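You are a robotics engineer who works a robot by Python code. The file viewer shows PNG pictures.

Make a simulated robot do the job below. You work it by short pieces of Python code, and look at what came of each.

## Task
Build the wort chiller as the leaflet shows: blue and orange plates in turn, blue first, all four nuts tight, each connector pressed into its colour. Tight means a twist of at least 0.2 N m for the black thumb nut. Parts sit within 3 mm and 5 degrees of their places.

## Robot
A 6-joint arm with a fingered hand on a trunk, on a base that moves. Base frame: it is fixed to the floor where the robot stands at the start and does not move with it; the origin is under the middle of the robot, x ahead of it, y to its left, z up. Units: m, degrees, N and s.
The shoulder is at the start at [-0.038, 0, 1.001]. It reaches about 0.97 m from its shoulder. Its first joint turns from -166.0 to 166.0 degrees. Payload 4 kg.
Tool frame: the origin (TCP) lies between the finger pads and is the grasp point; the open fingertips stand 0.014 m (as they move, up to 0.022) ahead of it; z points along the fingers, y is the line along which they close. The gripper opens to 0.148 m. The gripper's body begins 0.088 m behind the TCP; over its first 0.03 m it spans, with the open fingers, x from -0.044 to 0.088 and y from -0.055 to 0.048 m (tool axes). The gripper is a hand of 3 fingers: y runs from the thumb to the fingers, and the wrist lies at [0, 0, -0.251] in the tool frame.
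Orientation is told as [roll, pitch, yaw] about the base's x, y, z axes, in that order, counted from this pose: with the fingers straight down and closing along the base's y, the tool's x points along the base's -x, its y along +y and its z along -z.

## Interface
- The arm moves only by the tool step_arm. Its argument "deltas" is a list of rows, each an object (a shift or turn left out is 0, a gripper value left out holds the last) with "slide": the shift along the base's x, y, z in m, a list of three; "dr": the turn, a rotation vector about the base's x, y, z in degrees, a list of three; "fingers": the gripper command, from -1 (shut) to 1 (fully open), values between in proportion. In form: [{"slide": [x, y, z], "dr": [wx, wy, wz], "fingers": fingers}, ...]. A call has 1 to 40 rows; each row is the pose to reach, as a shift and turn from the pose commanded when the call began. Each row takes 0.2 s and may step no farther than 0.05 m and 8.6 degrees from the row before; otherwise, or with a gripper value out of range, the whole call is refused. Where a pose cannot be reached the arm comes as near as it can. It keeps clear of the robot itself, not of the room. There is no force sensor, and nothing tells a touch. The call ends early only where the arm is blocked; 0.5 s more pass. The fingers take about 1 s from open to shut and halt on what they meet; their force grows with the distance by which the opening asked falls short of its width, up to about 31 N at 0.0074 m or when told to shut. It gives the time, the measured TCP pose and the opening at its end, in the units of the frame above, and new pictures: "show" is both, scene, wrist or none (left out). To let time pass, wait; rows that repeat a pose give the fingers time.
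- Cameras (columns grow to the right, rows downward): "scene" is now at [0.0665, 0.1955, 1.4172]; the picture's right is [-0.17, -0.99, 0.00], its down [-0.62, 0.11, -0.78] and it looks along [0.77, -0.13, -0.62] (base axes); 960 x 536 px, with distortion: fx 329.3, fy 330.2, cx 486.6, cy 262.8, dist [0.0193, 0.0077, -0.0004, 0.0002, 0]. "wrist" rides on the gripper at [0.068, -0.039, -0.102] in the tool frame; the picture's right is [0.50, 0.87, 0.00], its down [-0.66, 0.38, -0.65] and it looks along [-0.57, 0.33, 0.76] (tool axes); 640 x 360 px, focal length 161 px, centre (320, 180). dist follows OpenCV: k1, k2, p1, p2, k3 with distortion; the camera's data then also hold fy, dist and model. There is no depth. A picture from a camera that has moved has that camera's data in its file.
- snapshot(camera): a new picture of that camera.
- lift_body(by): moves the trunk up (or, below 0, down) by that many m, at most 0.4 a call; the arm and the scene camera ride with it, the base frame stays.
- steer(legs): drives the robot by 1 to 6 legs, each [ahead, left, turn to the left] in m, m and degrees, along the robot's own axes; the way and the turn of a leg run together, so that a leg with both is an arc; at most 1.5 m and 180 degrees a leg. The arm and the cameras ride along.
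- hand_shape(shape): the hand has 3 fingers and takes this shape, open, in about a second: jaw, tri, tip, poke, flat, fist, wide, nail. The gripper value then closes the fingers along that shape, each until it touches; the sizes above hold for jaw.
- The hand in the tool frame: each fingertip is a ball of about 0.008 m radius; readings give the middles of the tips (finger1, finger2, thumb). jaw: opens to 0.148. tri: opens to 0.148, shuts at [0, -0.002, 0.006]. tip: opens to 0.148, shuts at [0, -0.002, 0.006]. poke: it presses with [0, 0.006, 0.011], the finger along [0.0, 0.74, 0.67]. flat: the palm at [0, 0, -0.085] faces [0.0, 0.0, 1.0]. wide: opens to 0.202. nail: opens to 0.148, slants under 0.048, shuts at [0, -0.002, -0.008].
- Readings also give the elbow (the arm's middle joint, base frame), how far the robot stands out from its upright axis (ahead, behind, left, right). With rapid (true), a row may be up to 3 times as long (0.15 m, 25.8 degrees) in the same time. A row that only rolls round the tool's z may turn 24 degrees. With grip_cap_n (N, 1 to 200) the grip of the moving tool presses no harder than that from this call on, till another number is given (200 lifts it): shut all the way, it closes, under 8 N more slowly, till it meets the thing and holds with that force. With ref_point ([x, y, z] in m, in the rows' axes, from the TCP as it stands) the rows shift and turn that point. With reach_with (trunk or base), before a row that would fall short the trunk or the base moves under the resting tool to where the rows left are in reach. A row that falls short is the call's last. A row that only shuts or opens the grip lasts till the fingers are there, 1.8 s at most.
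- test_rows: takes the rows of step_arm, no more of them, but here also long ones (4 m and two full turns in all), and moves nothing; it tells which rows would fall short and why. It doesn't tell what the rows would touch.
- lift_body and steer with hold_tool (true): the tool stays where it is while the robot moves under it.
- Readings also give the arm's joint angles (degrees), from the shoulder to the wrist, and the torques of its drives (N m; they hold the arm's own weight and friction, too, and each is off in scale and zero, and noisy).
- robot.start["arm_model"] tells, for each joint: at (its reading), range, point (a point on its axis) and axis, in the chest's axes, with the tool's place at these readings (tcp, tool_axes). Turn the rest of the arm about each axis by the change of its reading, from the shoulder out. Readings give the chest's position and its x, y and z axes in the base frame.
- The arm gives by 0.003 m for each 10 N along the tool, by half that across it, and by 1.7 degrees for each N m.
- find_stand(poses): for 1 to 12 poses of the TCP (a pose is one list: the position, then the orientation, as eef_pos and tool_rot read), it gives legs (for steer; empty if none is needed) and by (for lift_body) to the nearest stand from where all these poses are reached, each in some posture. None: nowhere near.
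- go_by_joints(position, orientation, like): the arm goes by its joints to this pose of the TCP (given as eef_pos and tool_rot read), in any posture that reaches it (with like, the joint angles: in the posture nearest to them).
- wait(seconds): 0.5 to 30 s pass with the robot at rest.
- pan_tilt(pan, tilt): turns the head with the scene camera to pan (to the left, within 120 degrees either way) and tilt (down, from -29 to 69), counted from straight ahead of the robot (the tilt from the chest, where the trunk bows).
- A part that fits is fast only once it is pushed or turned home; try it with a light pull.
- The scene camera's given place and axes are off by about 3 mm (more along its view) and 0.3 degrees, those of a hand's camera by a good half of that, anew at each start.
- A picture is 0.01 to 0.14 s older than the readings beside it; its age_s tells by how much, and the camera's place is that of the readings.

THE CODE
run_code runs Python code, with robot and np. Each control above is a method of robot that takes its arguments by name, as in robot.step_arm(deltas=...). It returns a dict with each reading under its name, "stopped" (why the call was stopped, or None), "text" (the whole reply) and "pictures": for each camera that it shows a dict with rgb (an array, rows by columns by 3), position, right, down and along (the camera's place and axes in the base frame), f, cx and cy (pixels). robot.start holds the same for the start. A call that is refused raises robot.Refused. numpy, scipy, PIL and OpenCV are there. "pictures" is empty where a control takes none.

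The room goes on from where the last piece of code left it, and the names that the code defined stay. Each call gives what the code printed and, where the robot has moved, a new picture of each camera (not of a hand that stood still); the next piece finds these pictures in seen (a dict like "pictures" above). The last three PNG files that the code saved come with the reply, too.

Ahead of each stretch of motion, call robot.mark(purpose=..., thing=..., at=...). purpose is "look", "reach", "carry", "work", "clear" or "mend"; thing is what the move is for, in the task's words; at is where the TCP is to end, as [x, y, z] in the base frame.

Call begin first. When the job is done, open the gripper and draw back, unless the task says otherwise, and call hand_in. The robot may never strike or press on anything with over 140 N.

Request:
begin()

```text
The code runs in /workdir/runs/start0.
time: 0.0
eef_pos: [0.3349, -0.0822, 1.0853]
tool_rot: [0.0, 0.0, -0.2]
finger_gap: 0.1478
shape: jaw
fingertips: [[0.0713, 0.0405, 0.0062], [-0.0715, 0.0414, 0.0053], [0.0004, -0.0815, 0.0067]]
joint angles: [15.4, -11.2, 0.0, 102.9, 3.0, 77.3, -105.7]
joint torques: [-0.13, -6.48, -0.33, -7.03, -0.03, -0.06, -0.12]
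elbow: [0.0021, 0.0076, 1.3745]
trunk travel left (down, up): [-0.15, 0.167]
robot x, y, heading: [0.0012, 0.0009, -0.2]
stands out: [0.418, 0.316, 0.348, 0.26]
chest position: [-0.067, -0.0001, 1.0068]
chest axes: [[0.9806, 0.0, -0.196], [0.0, 1.0, 0.0], [0.196, 0.0, 0.9806]]
head pan, tilt: [-9.8, 38.6]
at 0 s; pictures: scene, wrist
```

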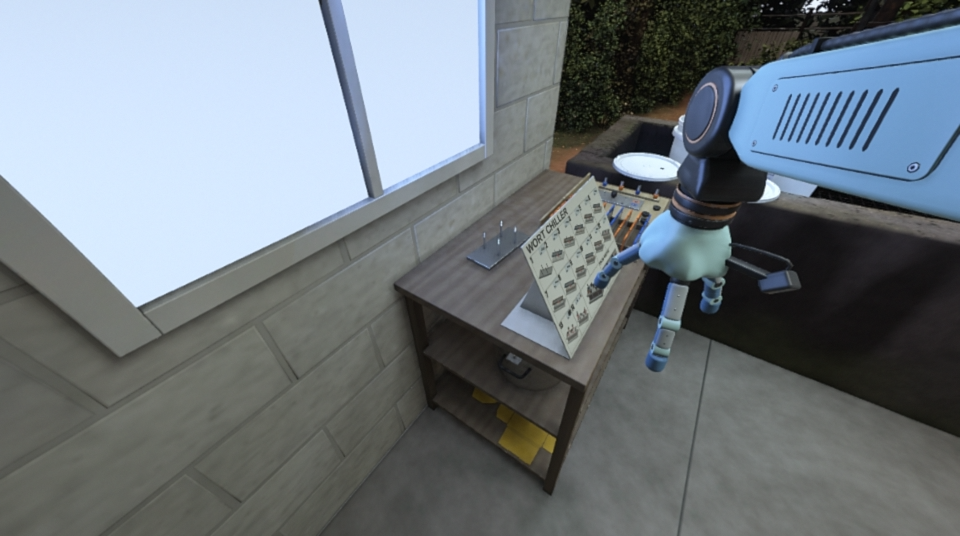

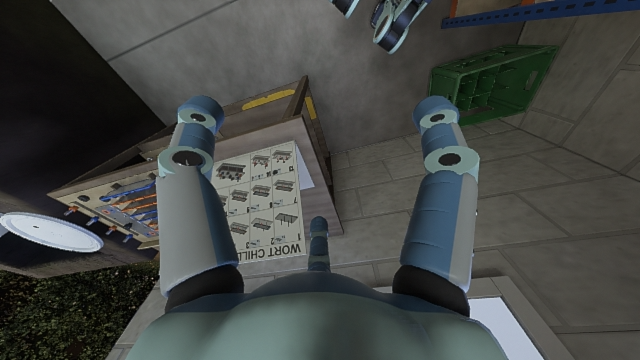

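```python
import numpy as np, cv2, json
from PIL import Image
s=robot.start
for k,v in s.items():
    if k=='pictures':
        for c,p in v.items():
            print(c,{kk:(vv if kk!='rgb' else vv.shape) for kk,vv in p.items()})
    elif k!='text': print(k,v)
im=s['pictures']['scene']['rgb']
Image.fromarray(im[140:380,440:720]).resize((1400,1200),Image.LANCZOS).save('a.png')
```

```text
stopped None
time 0.0
eef_pos [0.3349, -0.0822, 1.0853]
tool_rot [0.0, 0.0, -0.2]
finger_gap 0.1478
shape jaw
fingertips [[0.0713, 0.0405, 0.0062], [-0.0715, 0.0414, 0.0053], [0.0004, -0.0815, 0.0067]]
joint angles [15.4, -11.2, 0.0, 102.9, 3.0, 77.3, -105.7]
joint torques [-0.13, -6.48, -0.33, -7.03, -0.03, -0.06, -0.12]
elbow [0.0021, 0.0076, 1.3745]
trunk travel left (down, up) [-0.15, 0.167]
robot x, y, heading [0.0012, 0.0009, -0.2]
stands out [0.418, 0.316, 0.348, 0.26]
chest position [-0.067, -0.0001, 1.0068]
chest axes [[0.9806, 0.0, -0.196], [0.0, 1.0, 0.0], [0.196, 0.0, 0.9806]]
head pan, tilt [-9.8, 38.6]
scene {'position': array([0.0665, 0.1955, 1.4172]), 'right': array([-0.1694, -0.9855,  0.    ]), 'down': array([-0.6151,  0.1057, -0.7813]), 'along': array([ 0.77  , -0.1324, -0.6241]), 'f': 329.3, 'cx': 486.6, 'cy': 262.8, 'fy': 330.2, 'dist': array([ 0.0193,  0.0077, -0.0004,  0.0002,  0.    ]), 'model': 'radial', 'age_s': 0.041, 'rgb': (536, 960, 3)}
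wrist {'position': array([ 0.2682, -0.1207,  1.1881]), 'right': array([-4.991e-01,  8.665e-01,  6.000e-04]), 'down': array([0.6565, 0.3776, 0.6531]), 'along': array([ 0.5657,  0.3262, -0.7573]), 'f': 161.4, 'cx': 320.0, 'cy': 180.0, 'age_s': 0.032, 'rgb': (360, 640, 3)}
arm_model {'at': [15.36, -11.16, 0.0, 102.92, 3.05, 77.35, -105.74], 'range': [[-164.0, 164.0], [-84.0, 118.0], [0.0, 0.0], [2.0, 147.0], [-164.0, 164.0], [-115.0, 115.0], [-172.0, 172.0]], 'point': [[0.03, 0.0, -0.1675], [0.03, 0.0, 0.0], [0.009, 0.0058, 0.1102], [-0.0039, 0.0093, 0.3747], [0.1038, -0.0203, 0.4093], [0.3303, -0.0825, 0.4021], [0.344, -0.0825, 0.3334]], 'axis': [[0.0, 0.0, -1.0], [0.2648, 0.9643, 0.0], [0.0, 0.0, 0.0], [0.2648, 0.9643, 0.0], [0.9638, -0.2647, -0.0307], [0.266, 0.9625, 0.0532], [0.1961, 0.0, -0.9806]], 'slides': [False, False, False, False, False, False, False], 'tcp': [0.3795, -0.0825, 0.1563], 'tool_axes': [[-0.9806, 0.0, -0.1961], [0.0, 1.0, 0.0], [0.1961, 0.0, -0.9806]]}
at 0 s; pictures: a.png
```

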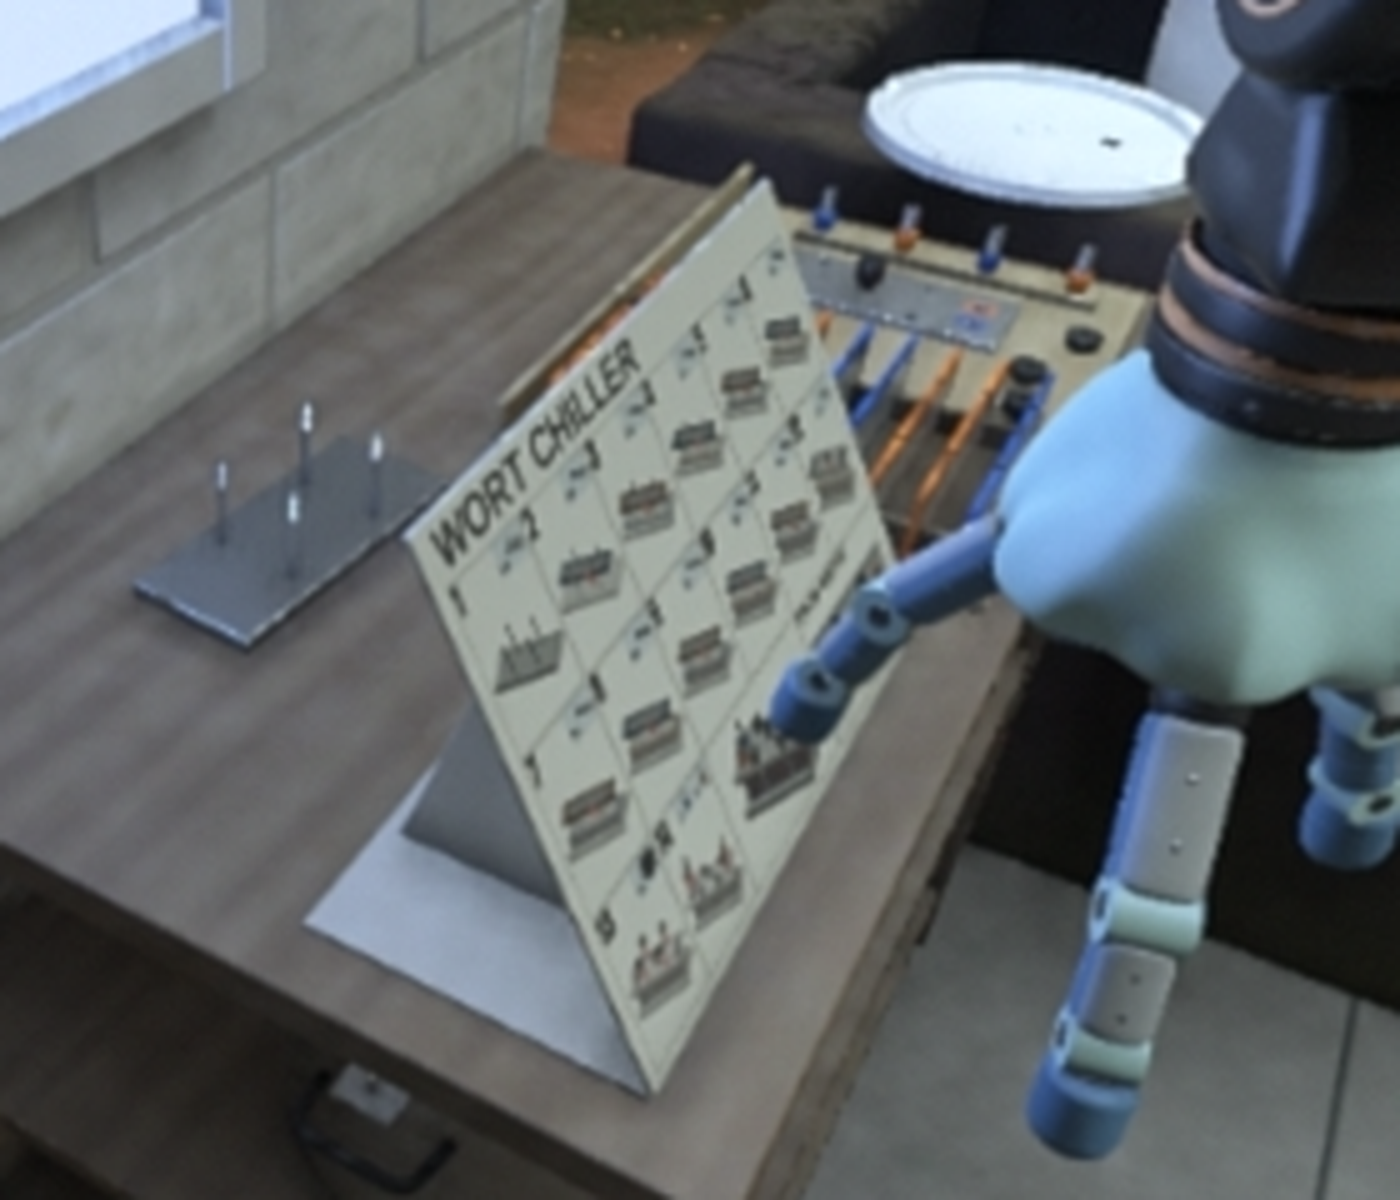

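```python
from scipy.spatial.transform import Rotation as Rot
np.set_printoptions(precision=4,suppress=True,linewidth=150)
def Kd(p):
    K=np.array([[p['f'],0,p['cx']],[0,p.get('fy',p['f']),p['cy']],[0,0,1.]])
    d=np.array(p.get('dist',[0,0,0,0,0]),float)
    return K,d
def Rc(p): 
    M=np.array([p['right'],p['down'],p['along']],float).T
    u,_,vt=np.linalg.svd(M); return u@vt
def ray(p,uv):
    K,d=Kd(p)
    n=cv2.undistortPoints(np.array([[uv]],float),K,d)[0,0]
    v=Rc(p)@np.array([n[0],n[1],1.]); return v/np.linalg.norm(v)
def onz(p,uv,z):
    r=ray(p,uv);o=np.array(p['position']); return o+r*(z-o[2])/r[2]
def proj(p,X):
    X=np.atleast_2d(np.array(X,float));K,d=Kd(p)
    Y=(X-np.array(p['position']))@Rc(p)
    uv=cv2.projectPoints(Y,np.zeros(3),np.zeros(3),K,d)[0][:,0]
    return uv if len(uv)>1 else uv[0]
def tri(obs):
    A=np.zeros((3,3));b=np.zeros(3)
    for p,uv in obs:
        r=ray(p,uv);M=np.eye(3)-np.outer(r,r);A+=M;b+=M@np.array(p['position'])
    X=np.linalg.solve(A,b)
    return X,[np.round(proj(p,X)-np.array(uv),1) for p,uv in obs]
def crop(p,x0,y0,x1,y1,s,name,grid=None,pts=None,gamma=1.0):
    im=p['rgb'] if isinstance(p,dict) else p
    a=cv2.resize(np.ascontiguousarray(im[y0:y1,x0:x1]),None,fx=s,fy=s,interpolation=cv2.INTER_CUBIC)
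    if gamma!=1.0: a=(255*(a/255.)**gamma).astype(np.uint8)
    if grid:
        for x in range((x0//grid+1)*grid,x1,grid):
            X=int((x-x0+.5)*s); cv2.line(a,(X,0),(X,10),(255,255,0),1); cv2.putText(a,str(x),(X-12,22),0,.4,(255,255,0),1)
        for y in range((y0//grid+1)*grid,y1,grid):
            Y=int((y-y0+.5)*s); cv2.line(a,(0,Y),(10,Y),(255,255,0),1); cv2.putText(a,str(y),(12,Y+4),0,.4,(255,255,0),1)
    if pts is not None:
        for u,v in np.atleast_2d(pts):
            cv2.drawMarker(a,(int((u-x0+.5)*s),int((v-y0+.5)*s)),(0,255,0),cv2.MARKER_CROSS,9,1)
    if name: Image.fromarray(a).save(name)
    return a
S0=s['pictures']['scene'];W0=s['pictures']['wrist']
print(onz(S0,(433,408),0),onz(S0,(551,493),0))
for z in (.7,.75,.8,.85,.9):
    print(z,[onz(S0,uv,z)[:2] for uv in [(394,284),(586,386),(548,169),(672,197)]])
print(tri([(S0,(586,386)),(W0,(301,115))]),tri([(S0,(394,284)),(W0,(343,234))]))
print([onz(S0,uv,0) for uv in [(640,310),(710,338),(959,435),(400,430),(290,535)]])
crop(W0,30,60,370,290,4,'a.png',grid=20)
```

```text
[0.841  0.3036 0.    ] [ 0.4482 -0.1091  0.    ]
0.7 [array([0.8942, 0.3563]), array([ 0.4513, -0.1098]), array([ 1.6918, -0.4199]), array([ 1.2832, -0.8787])]
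0.75 [array([0.8365, 0.3451]), array([ 0.4245, -0.0885]), array([ 1.5785, -0.377 ]), array([ 1.1983, -0.8038])]
0.8 [array([0.7788, 0.3339]), array([ 0.3977, -0.0672]), array([ 1.4652, -0.3341]), array([ 1.1135, -0.7289])]
0.85 [array([0.7211, 0.3226]), array([ 0.3708, -0.0459]), array([ 1.3519, -0.2912]), array([ 1.0287, -0.654 ])]
0.9 [array([0.6634, 0.3114]), array([ 0.344 , -0.0246]), array([ 1.2386, -0.2483]), array([ 0.9439, -0.5791])]
(array([ 0.4243, -0.0893,  0.7486]), [array([0.3, 0.4]), array([-0. ,  0.4])]) (array([0.8425, 0.3452, 0.75  ]), [array([ 0.1, -1.3]), array([ 0.3, -0.7])])
[array([ 1.2306, -0.911 ,  0.    ]), array([ 0.9837, -1.1672,  0.    ]), array([ 0.4095, -1.7791,  0.    ]), array([0.7697, 0.444 , 0.    ]), array([0.4898, 0.7913, 0.    ])]
at 0 s; pictures: a.png
```

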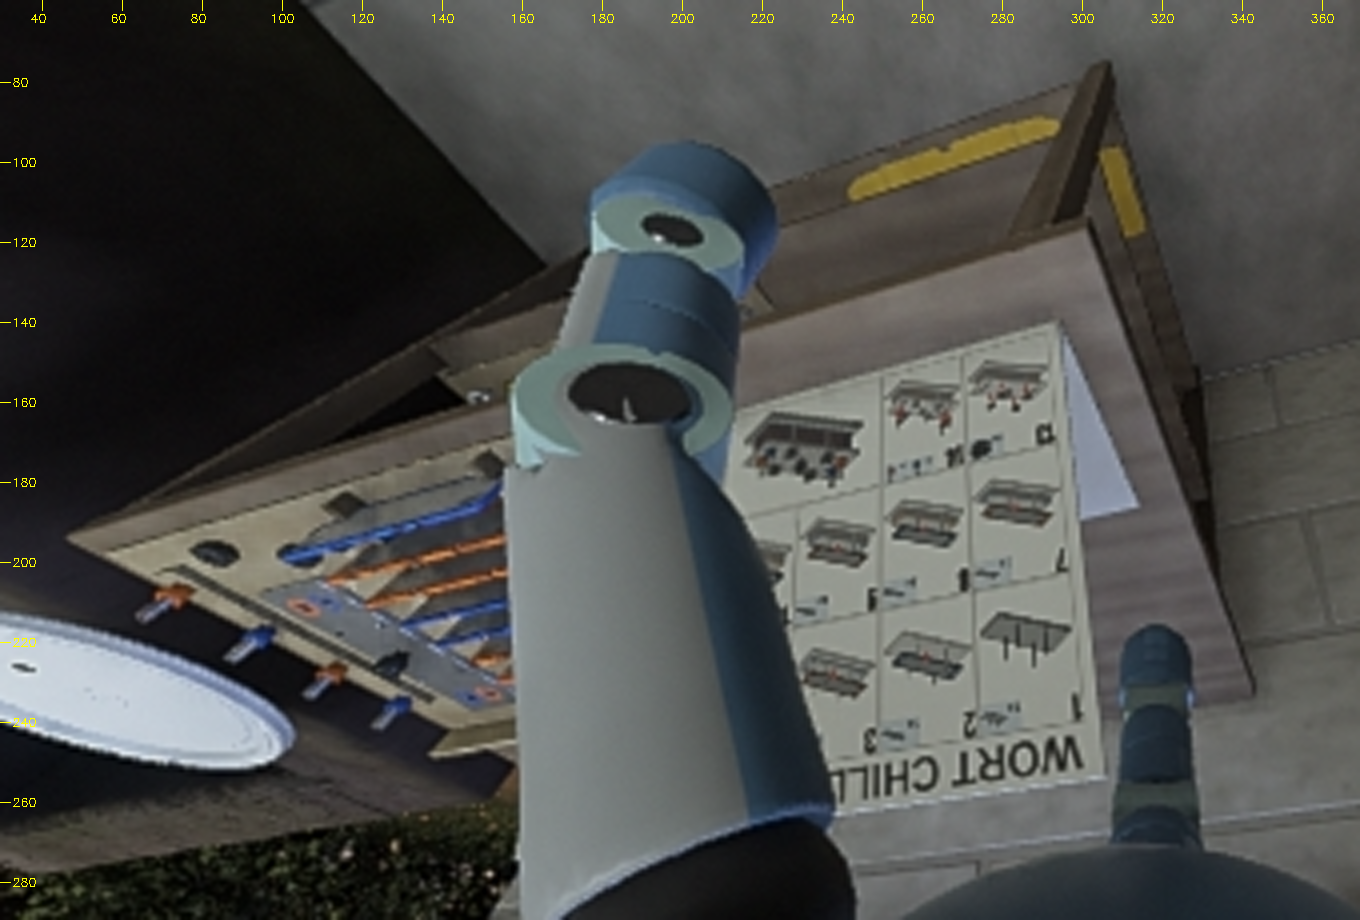

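```python
A=np.array([0.4245,-0.0885,0]);th=np.radians(46.6)
ev=np.array([np.cos(th),np.sin(th),0]);eu=np.array([np.sin(th),-np.cos(th),0]);ez=np.array([0,0,1.])
def T(u,v,z): return A+u*eu+v*ev+z*ez
def Ti(X): X=np.array(X)-A; return np.array([X@eu,X@ev,X[2]])
for n,a,b in [('TL',(521.5,247.5),(306,254)),('BL',(570.5,359),(294,139.5))]:
    X,e=tri([(S0,a),(W0,b)]);print(n,Ti(X),e)
for n,uv,z in [('base',(467,258),.755),('base',(489.5,269),.755),('base',(512,227),.755),('TR',(592.5,175.5),1.0),('tray',(670,199),.76),('foot',(501,324),.75)]:
    print(n,Ti(onz(S0,uv,z)))
# floor map
def floormap(ps,x0=-1.2,x1=1.6,y0=-1.8,y1=1.0,res=.004):
    out=[]
    xs=np.arange(x1,x0,-res);ys=np.arange(y1,y0,-res)
    X,Y=np.meshgrid(xs,ys,indexing='ij');P=np.stack([X,Y,0*X],-1).reshape(-1,3)
    for p in ps:
        Yc=(P-p['position'])@Rc(p)
        uv=Yc[:,:2]/Yc[:,2:3]*p['f']+[p['cx'],p['cy']]
        uv[Yc[:,2]<0.01]=-1
        m=uv.reshape(X.shape+(2,)).astype(np.float32)
        im=cv2.remap(p['rgb'],m[...,0],m[...,1],cv2.INTER_LINEAR)
        for q in [(0,0,0),T(-.2,-.45,0),T(.6,-.45,0)]:
            cv2.circle(im,(int((y1-q[1])/res),int((x1-q[0])/res)),int(.33/res),(255,0,0),1)
        out.append(im)
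    return np.hstack(out)
Image.fromarray(floormap([S0,W0])).save('a.png')
```

```text
TL [0.0402 0.2039 1.0222] [array([ 0.2, -0.9]), array([ 0.4, -0.8])]
BL [0.0424 0.0548 0.7564] [array([-0.1, -0.3]), array([ 0.1, -0.2])]
base [0.2202 0.4872 0.755 ]
base [0.214  0.3948 0.755 ]
base [0.4647 0.459  0.755 ]
TR [0.5067 0.2169 1.    ]
tray [1.0077 0.0146 0.76  ]
foot [0.0467 0.2489 0.75  ]
at 0 s; pictures: a.png
```

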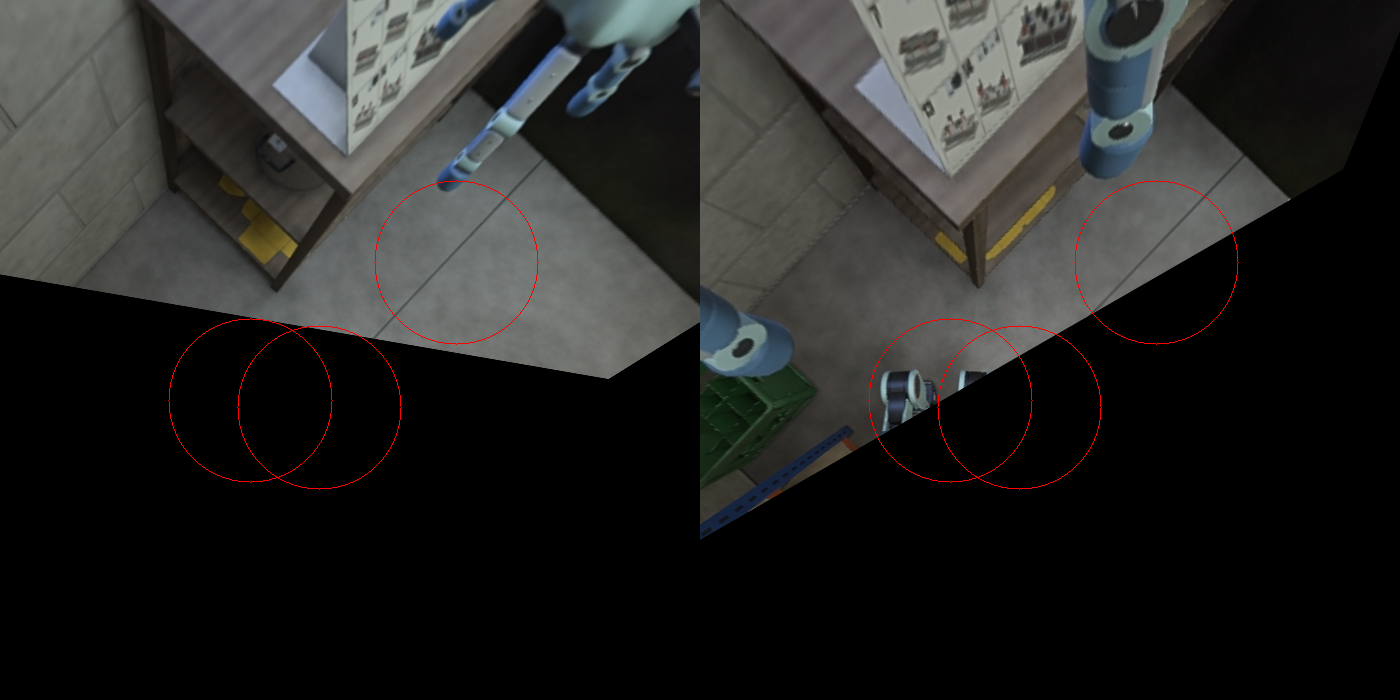

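```python
robot.mark(purpose="look",thing="floor on the way to the table",at=[0.335,-0.082,1.085])
r=robot.pan_tilt(pan=-75,tilt=55)
print(r['text'])
S1=r['pictures']['scene']
Image.fromarray(floormap([S1])).save('a.png')
```

```text
time: 1.8
eef_pos: [0.3349, -0.0822, 1.0853]
tool_rot: [0.0, 0.0, -0.2]
finger_gap: 0.1478
shape: jaw
fingertips: [[0.0713, 0.0405, 0.0062], [-0.0715, 0.0414, 0.0053], [0.0004, -0.0815, 0.0067]]
joint angles: [15.4, -11.2, 0.0, 102.9, 3.1, 77.3, -105.7]
joint torques: [-0.11, -6.49, -0.33, -7.02, -0.03, -0.07, -0.09]
elbow: [0.0021, 0.0076, 1.3745]
trunk travel left (down, up): [-0.15, 0.167]
robot x, y, heading: [0.0012, 0.0009, -0.2]
stands out: [0.418, 0.316, 0.314, 0.26]
chest position: [-0.067, -0.0001, 1.0068]
chest axes: [[0.9806, 0.0, -0.196], [0.0, 1.0, 0.0], [0.196, 0.0, 0.9806]]
head pan, tilt: [-74.9, 54.9]
at 2 s; pictures: scene, wrist, a.png
```

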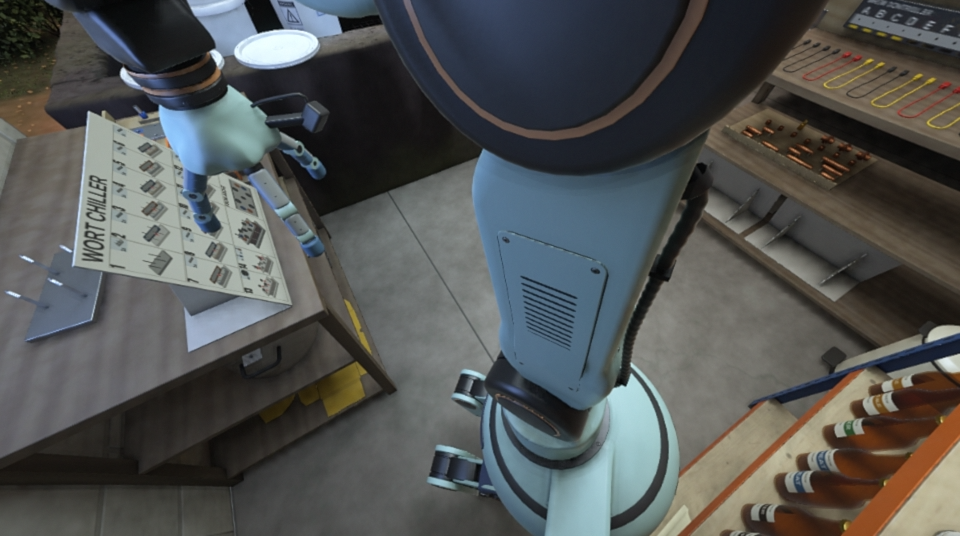

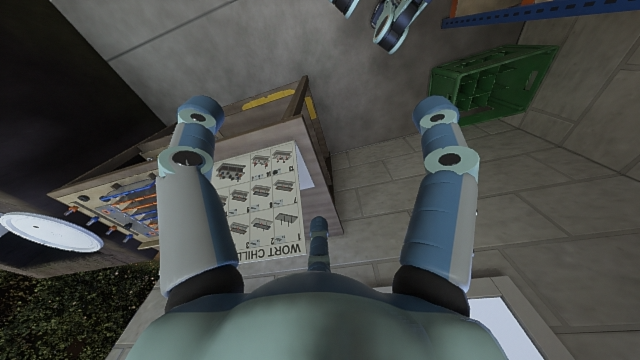

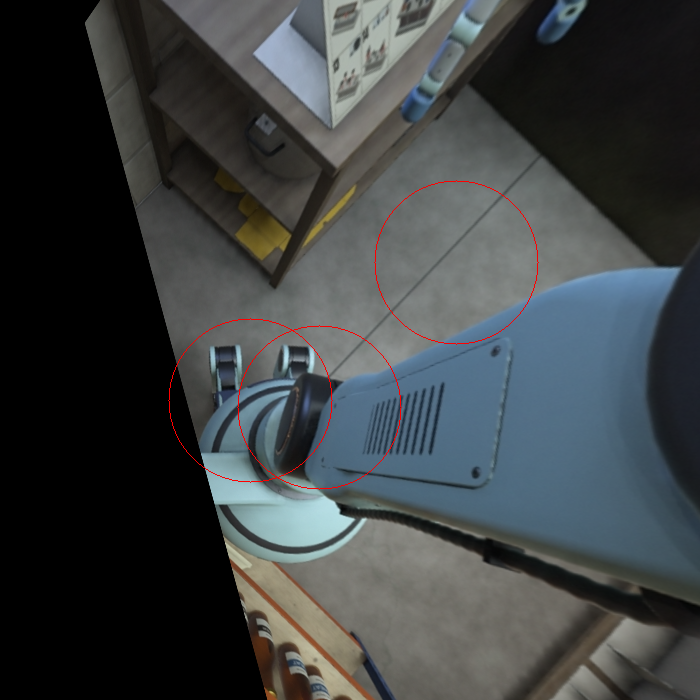

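```python
def leg_to(r,xy,head):
    x,y,h=r['robot x, y, heading']
    d=np.array(xy[:2])-[x,y];dt=np.radians((head-h+180)%360-180);h=np.radians(h)
    b=np.array([[np.cos(h),np.sin(h)],[-np.sin(h),np.cos(h)]])@d
    if abs(dt)>1e-4:
        V=np.array([[np.sin(dt),-(1-np.cos(dt))],[1-np.cos(dt),np.sin(dt)]])/dt
        b=np.linalg.solve(V,b)
    return [float(b[0]),float(b[1]),float(np.degrees(dt))]
print(robot.find_stand(poses=[list(T(.34,.43,.8))+[0,0,46.6],list(T(.8,.2,.8))+[0,0,46.6]]))
l1=leg_to(r,T(0.0,-.46,0),25)
l2=leg_to({'robot x, y, heading':list(T(0.0,-.46,0)[:2])+[25]},T(.52,-.40,0),46.6)
print(l1,l2)
robot.mark(purpose="reach",thing="parts on the table",at=list(T(.6,-.065,1.085)))
r=robot.pan_tilt(pan=-10,tilt=42)
r=robot.steer(legs=[l1,l2])
print(r['text'])
S2=r['pictures']['scene']
print(Ti(r['robot x, y, heading'][:2]+[0]))
```

```text
{'stopped': None, 'text': 'legs: None\nby: None', 'legs': None, 'by': None, 'pictures': {}}
[0.013882598947934926, -0.440310730119665, 25.19999999999999] [0.15730539032990074, -0.5025169957755354, 21.599999999999994]
time: 12.8
eef_pos: [0.8227, -0.548, 1.0852]
tool_rot: [0.0, 0.0, 47.4]
finger_gap: 0.1478
shape: jaw
fingertips: [[0.0713, 0.0405, 0.0062], [-0.0715, 0.0414, 0.0053], [0.0004, -0.0815, 0.0067]]
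joint angles: [15.4, -11.2, 0.0, 102.9, 3.0, 77.3, -105.7]
joint torques: [-0.07, -6.46, -0.35, -6.99, -0.01, -0.07, -0.13]
elbow: [0.5294, -0.731, 1.3747]
trunk travel left (down, up): [-0.15, 0.167]
robot x, y, heading: [0.5381, -0.7395, 47.5]
stands out: [0.418, 0.316, 0.348, 0.26]
chest position: [0.4904, -0.7861, 1.0064]
chest axes: [[0.6644, 0.7212, -0.196], [-0.7355, 0.6776, 0.0002], [0.133, 0.1441, 0.9806]]
head pan, tilt: [-10.0, 41.9]
[ 0.5298 -0.3949  0.    ]
at 13 s; pictures: scene, wrist
```

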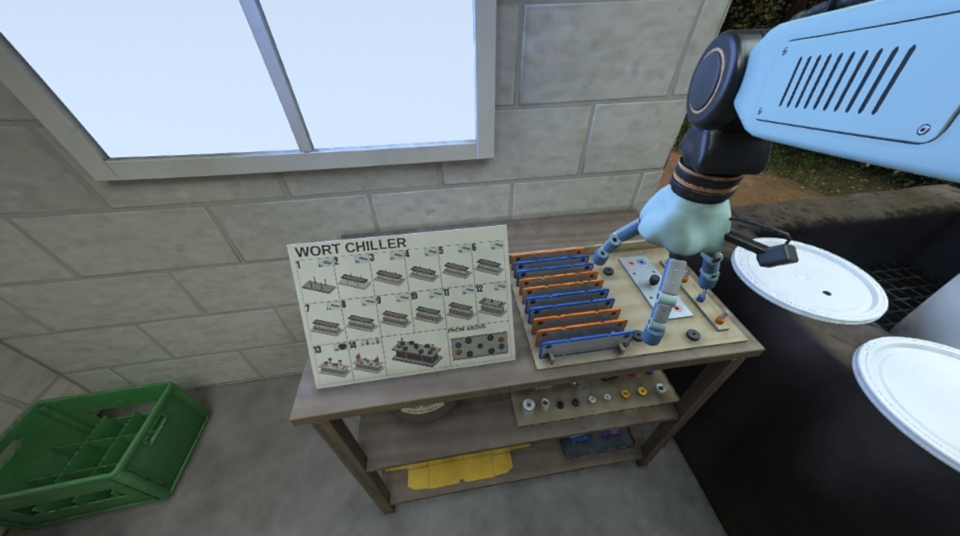

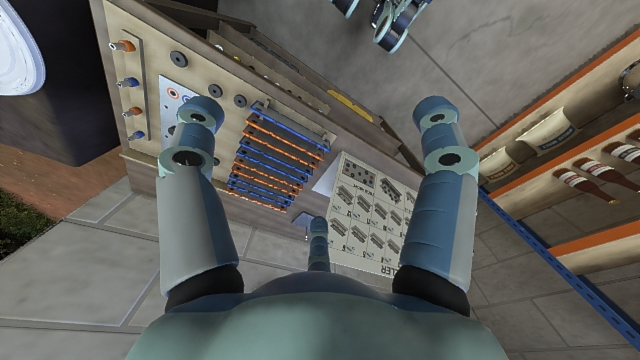

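```python
def snap(cam,n=1):
    ims=[]
    for i in range(n):
        q=robot.snapshot(camera=cam);p=q['pictures'][cam];ims.append(p['rgb'].astype(np.float32))
    p=dict(p);p['f32']=np.mean(ims,0);p['rgb']=np.clip(p['f32']+.5,0,255).astype(np.uint8);p['sd']=float(np.std(ims,0).mean())
    return p
S2=snap('scene',8);W2=snap('wrist',8);print(S2['sd'],W2['sd'])
crop(S2,280,215,525,395,6,'a.png',grid=20)
crop(S2,500,230,770,380,6,'b.png',grid=20)
crop(W2,90,10,350,240,6,'c.png',grid=20)
```

```text
0.6963500380516052 3.983898401260376
at 13 s; pictures: a.png, b.png, c.png
```

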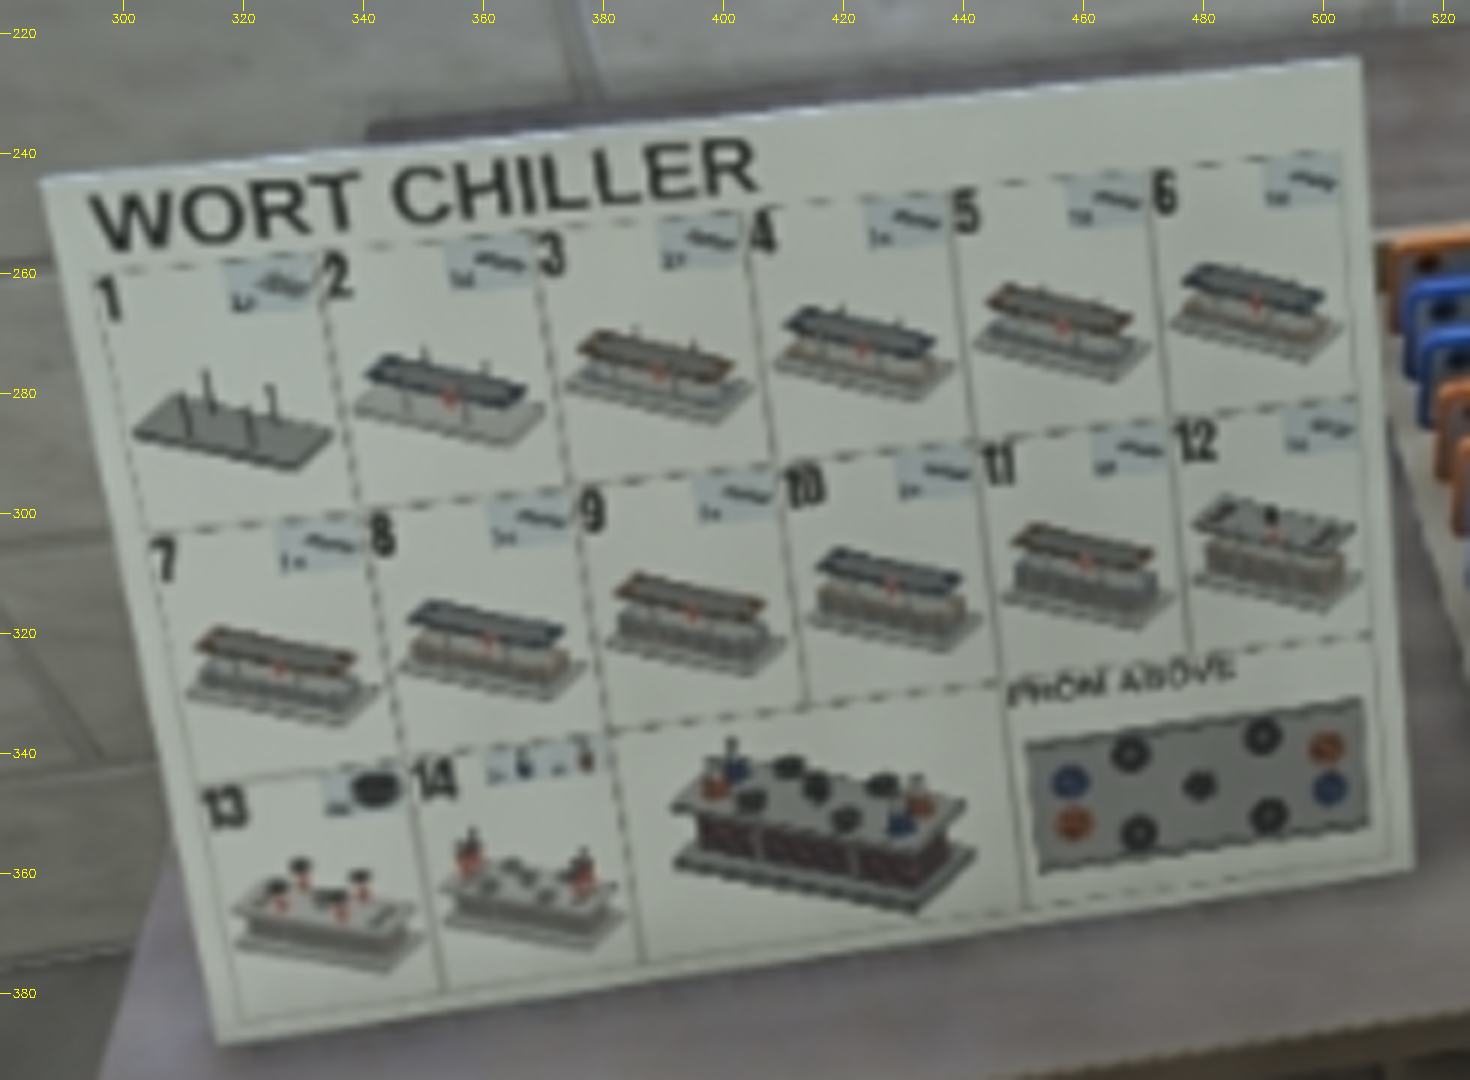

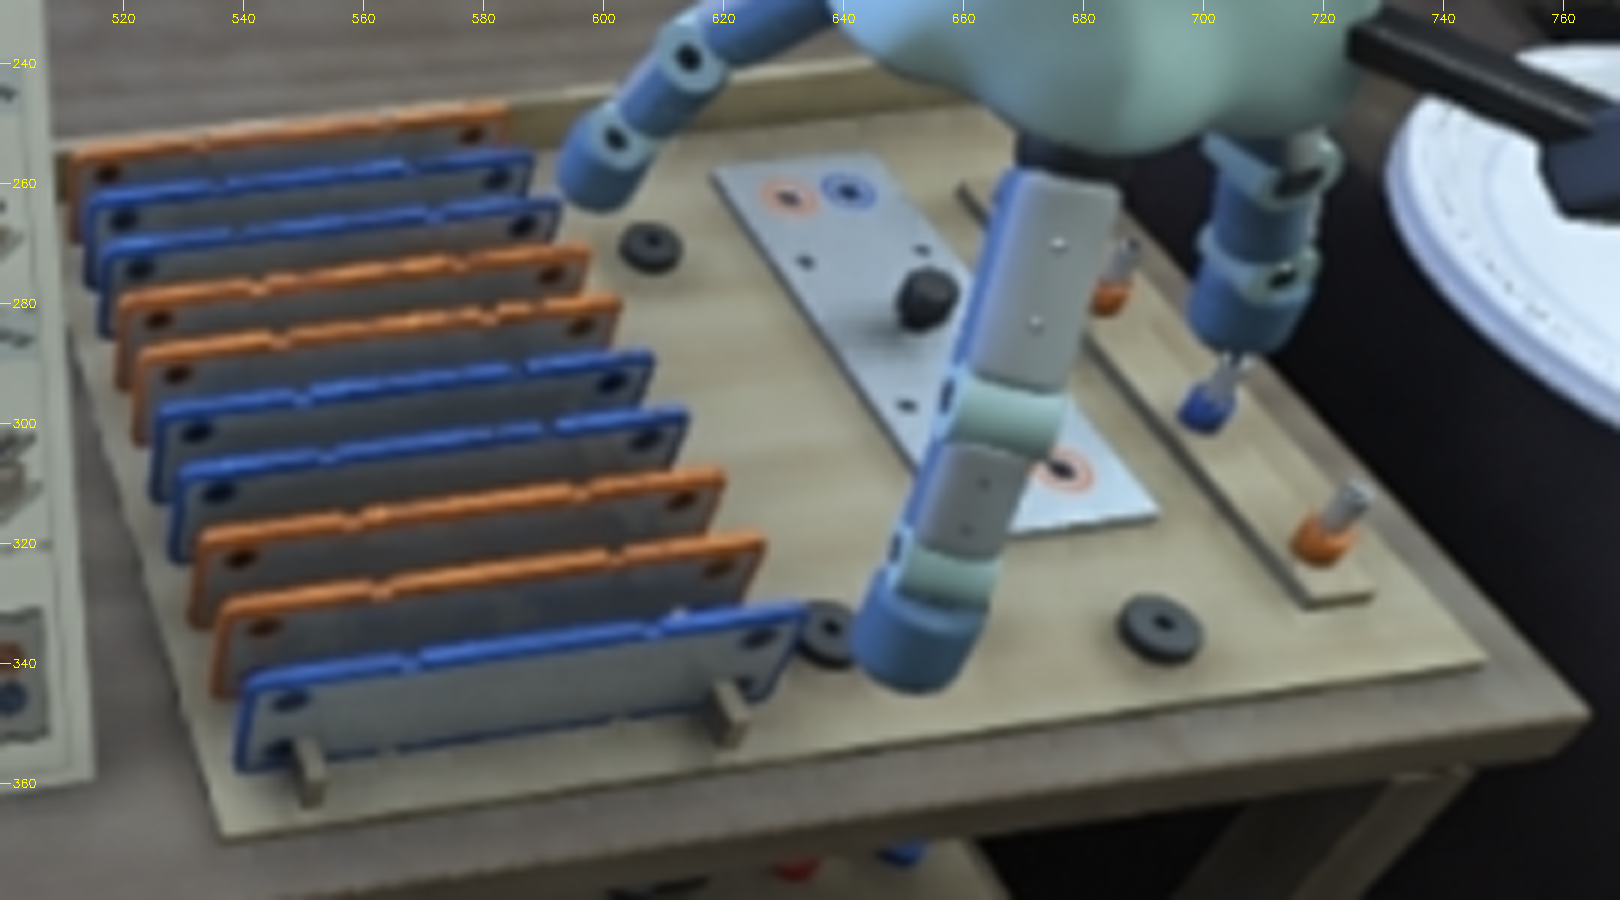

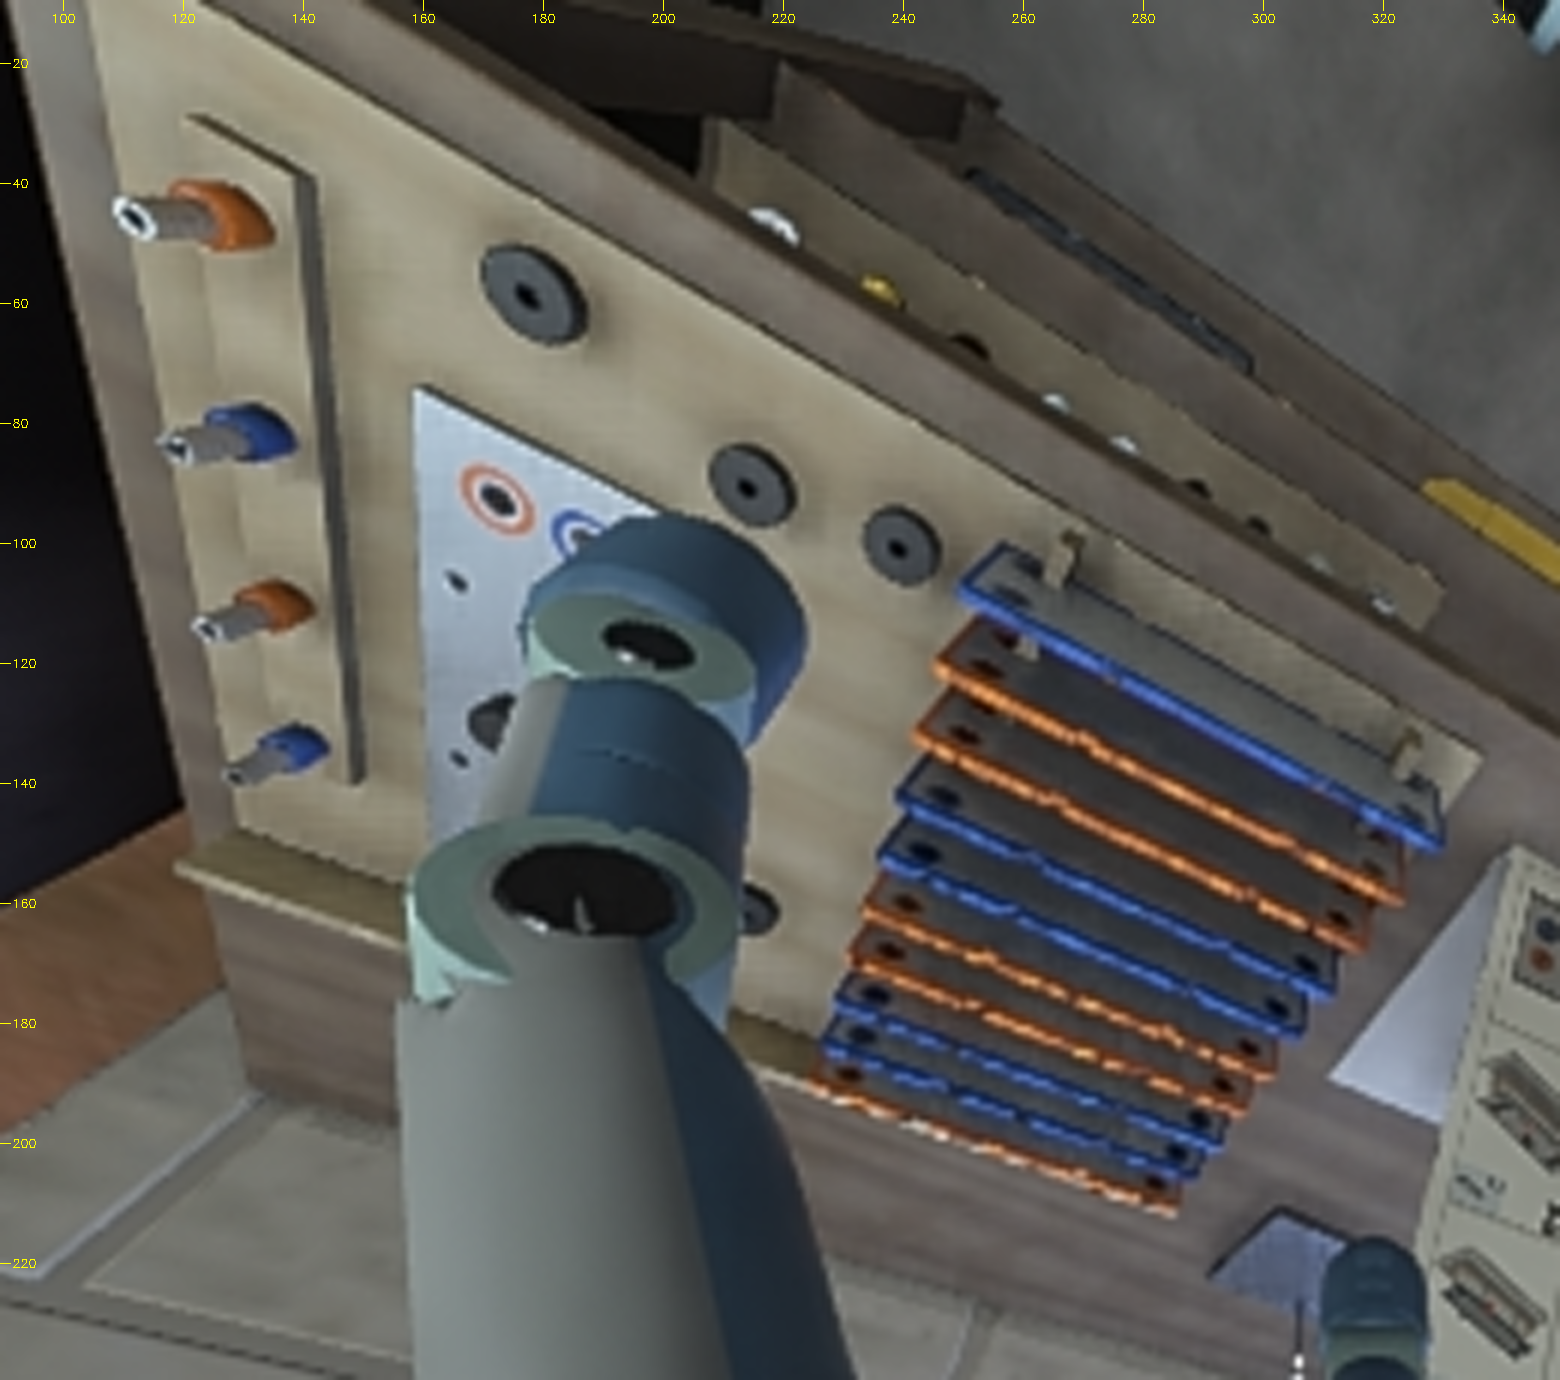

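```python
crop(S0,455,210,540,280,14,'a.png',grid=10)
crop(S1,0,230,120,350,10,'b.png',grid=10)
crop(W2,280,195,330,260,14,'c.png',grid=10,gamma=.7)
for u,v,z in [(.34,.43,.8),(.8,.2,.8),(.34,.43,.85)]:
    for yaw in (46.6,-43.4,136.6):
        print(u,v,z,yaw,robot.find_stand(poses=[list(T(u,v,z))+[0,0,yaw]])['text'].replace('\n',' '))
```

```text
0.34 0.43 0.8 46.6 legs: [[0.675, 0.825, 0.0]] by: 0.0
0.34 0.43 0.8 -43.4 legs: [[0.675, 0.825, 0.0]] by: 0.0
0.34 0.43 0.8 136.6 legs: [[0.675, 0.825, 0.0]] by: 0.0
0.8 0.2 0.8 46.6 legs: [[0.075, -0.15, 0.0]] by: 0.0
0.8 0.2 0.8 -43.4 legs: [[0.075, -0.15, 0.0]] by: 0.0
0.8 0.2 0.8 136.6 legs: [[0.075, -0.15, 0.0]] by: 0.0
0.34 0.43 0.85 46.6 legs: [[0.675, 0.825, 0.0]] by: 0.1
0.34 0.43 0.85 -43.4 legs: [[0.675, 0.825, 0.0]] by: 0.1
0.34 0.43 0.85 136.6 legs: [[0.675, 0.825, 0.0]] by: 0.1
at 13 s; pictures: scene, wrist, a.png, b.png, c.png
```

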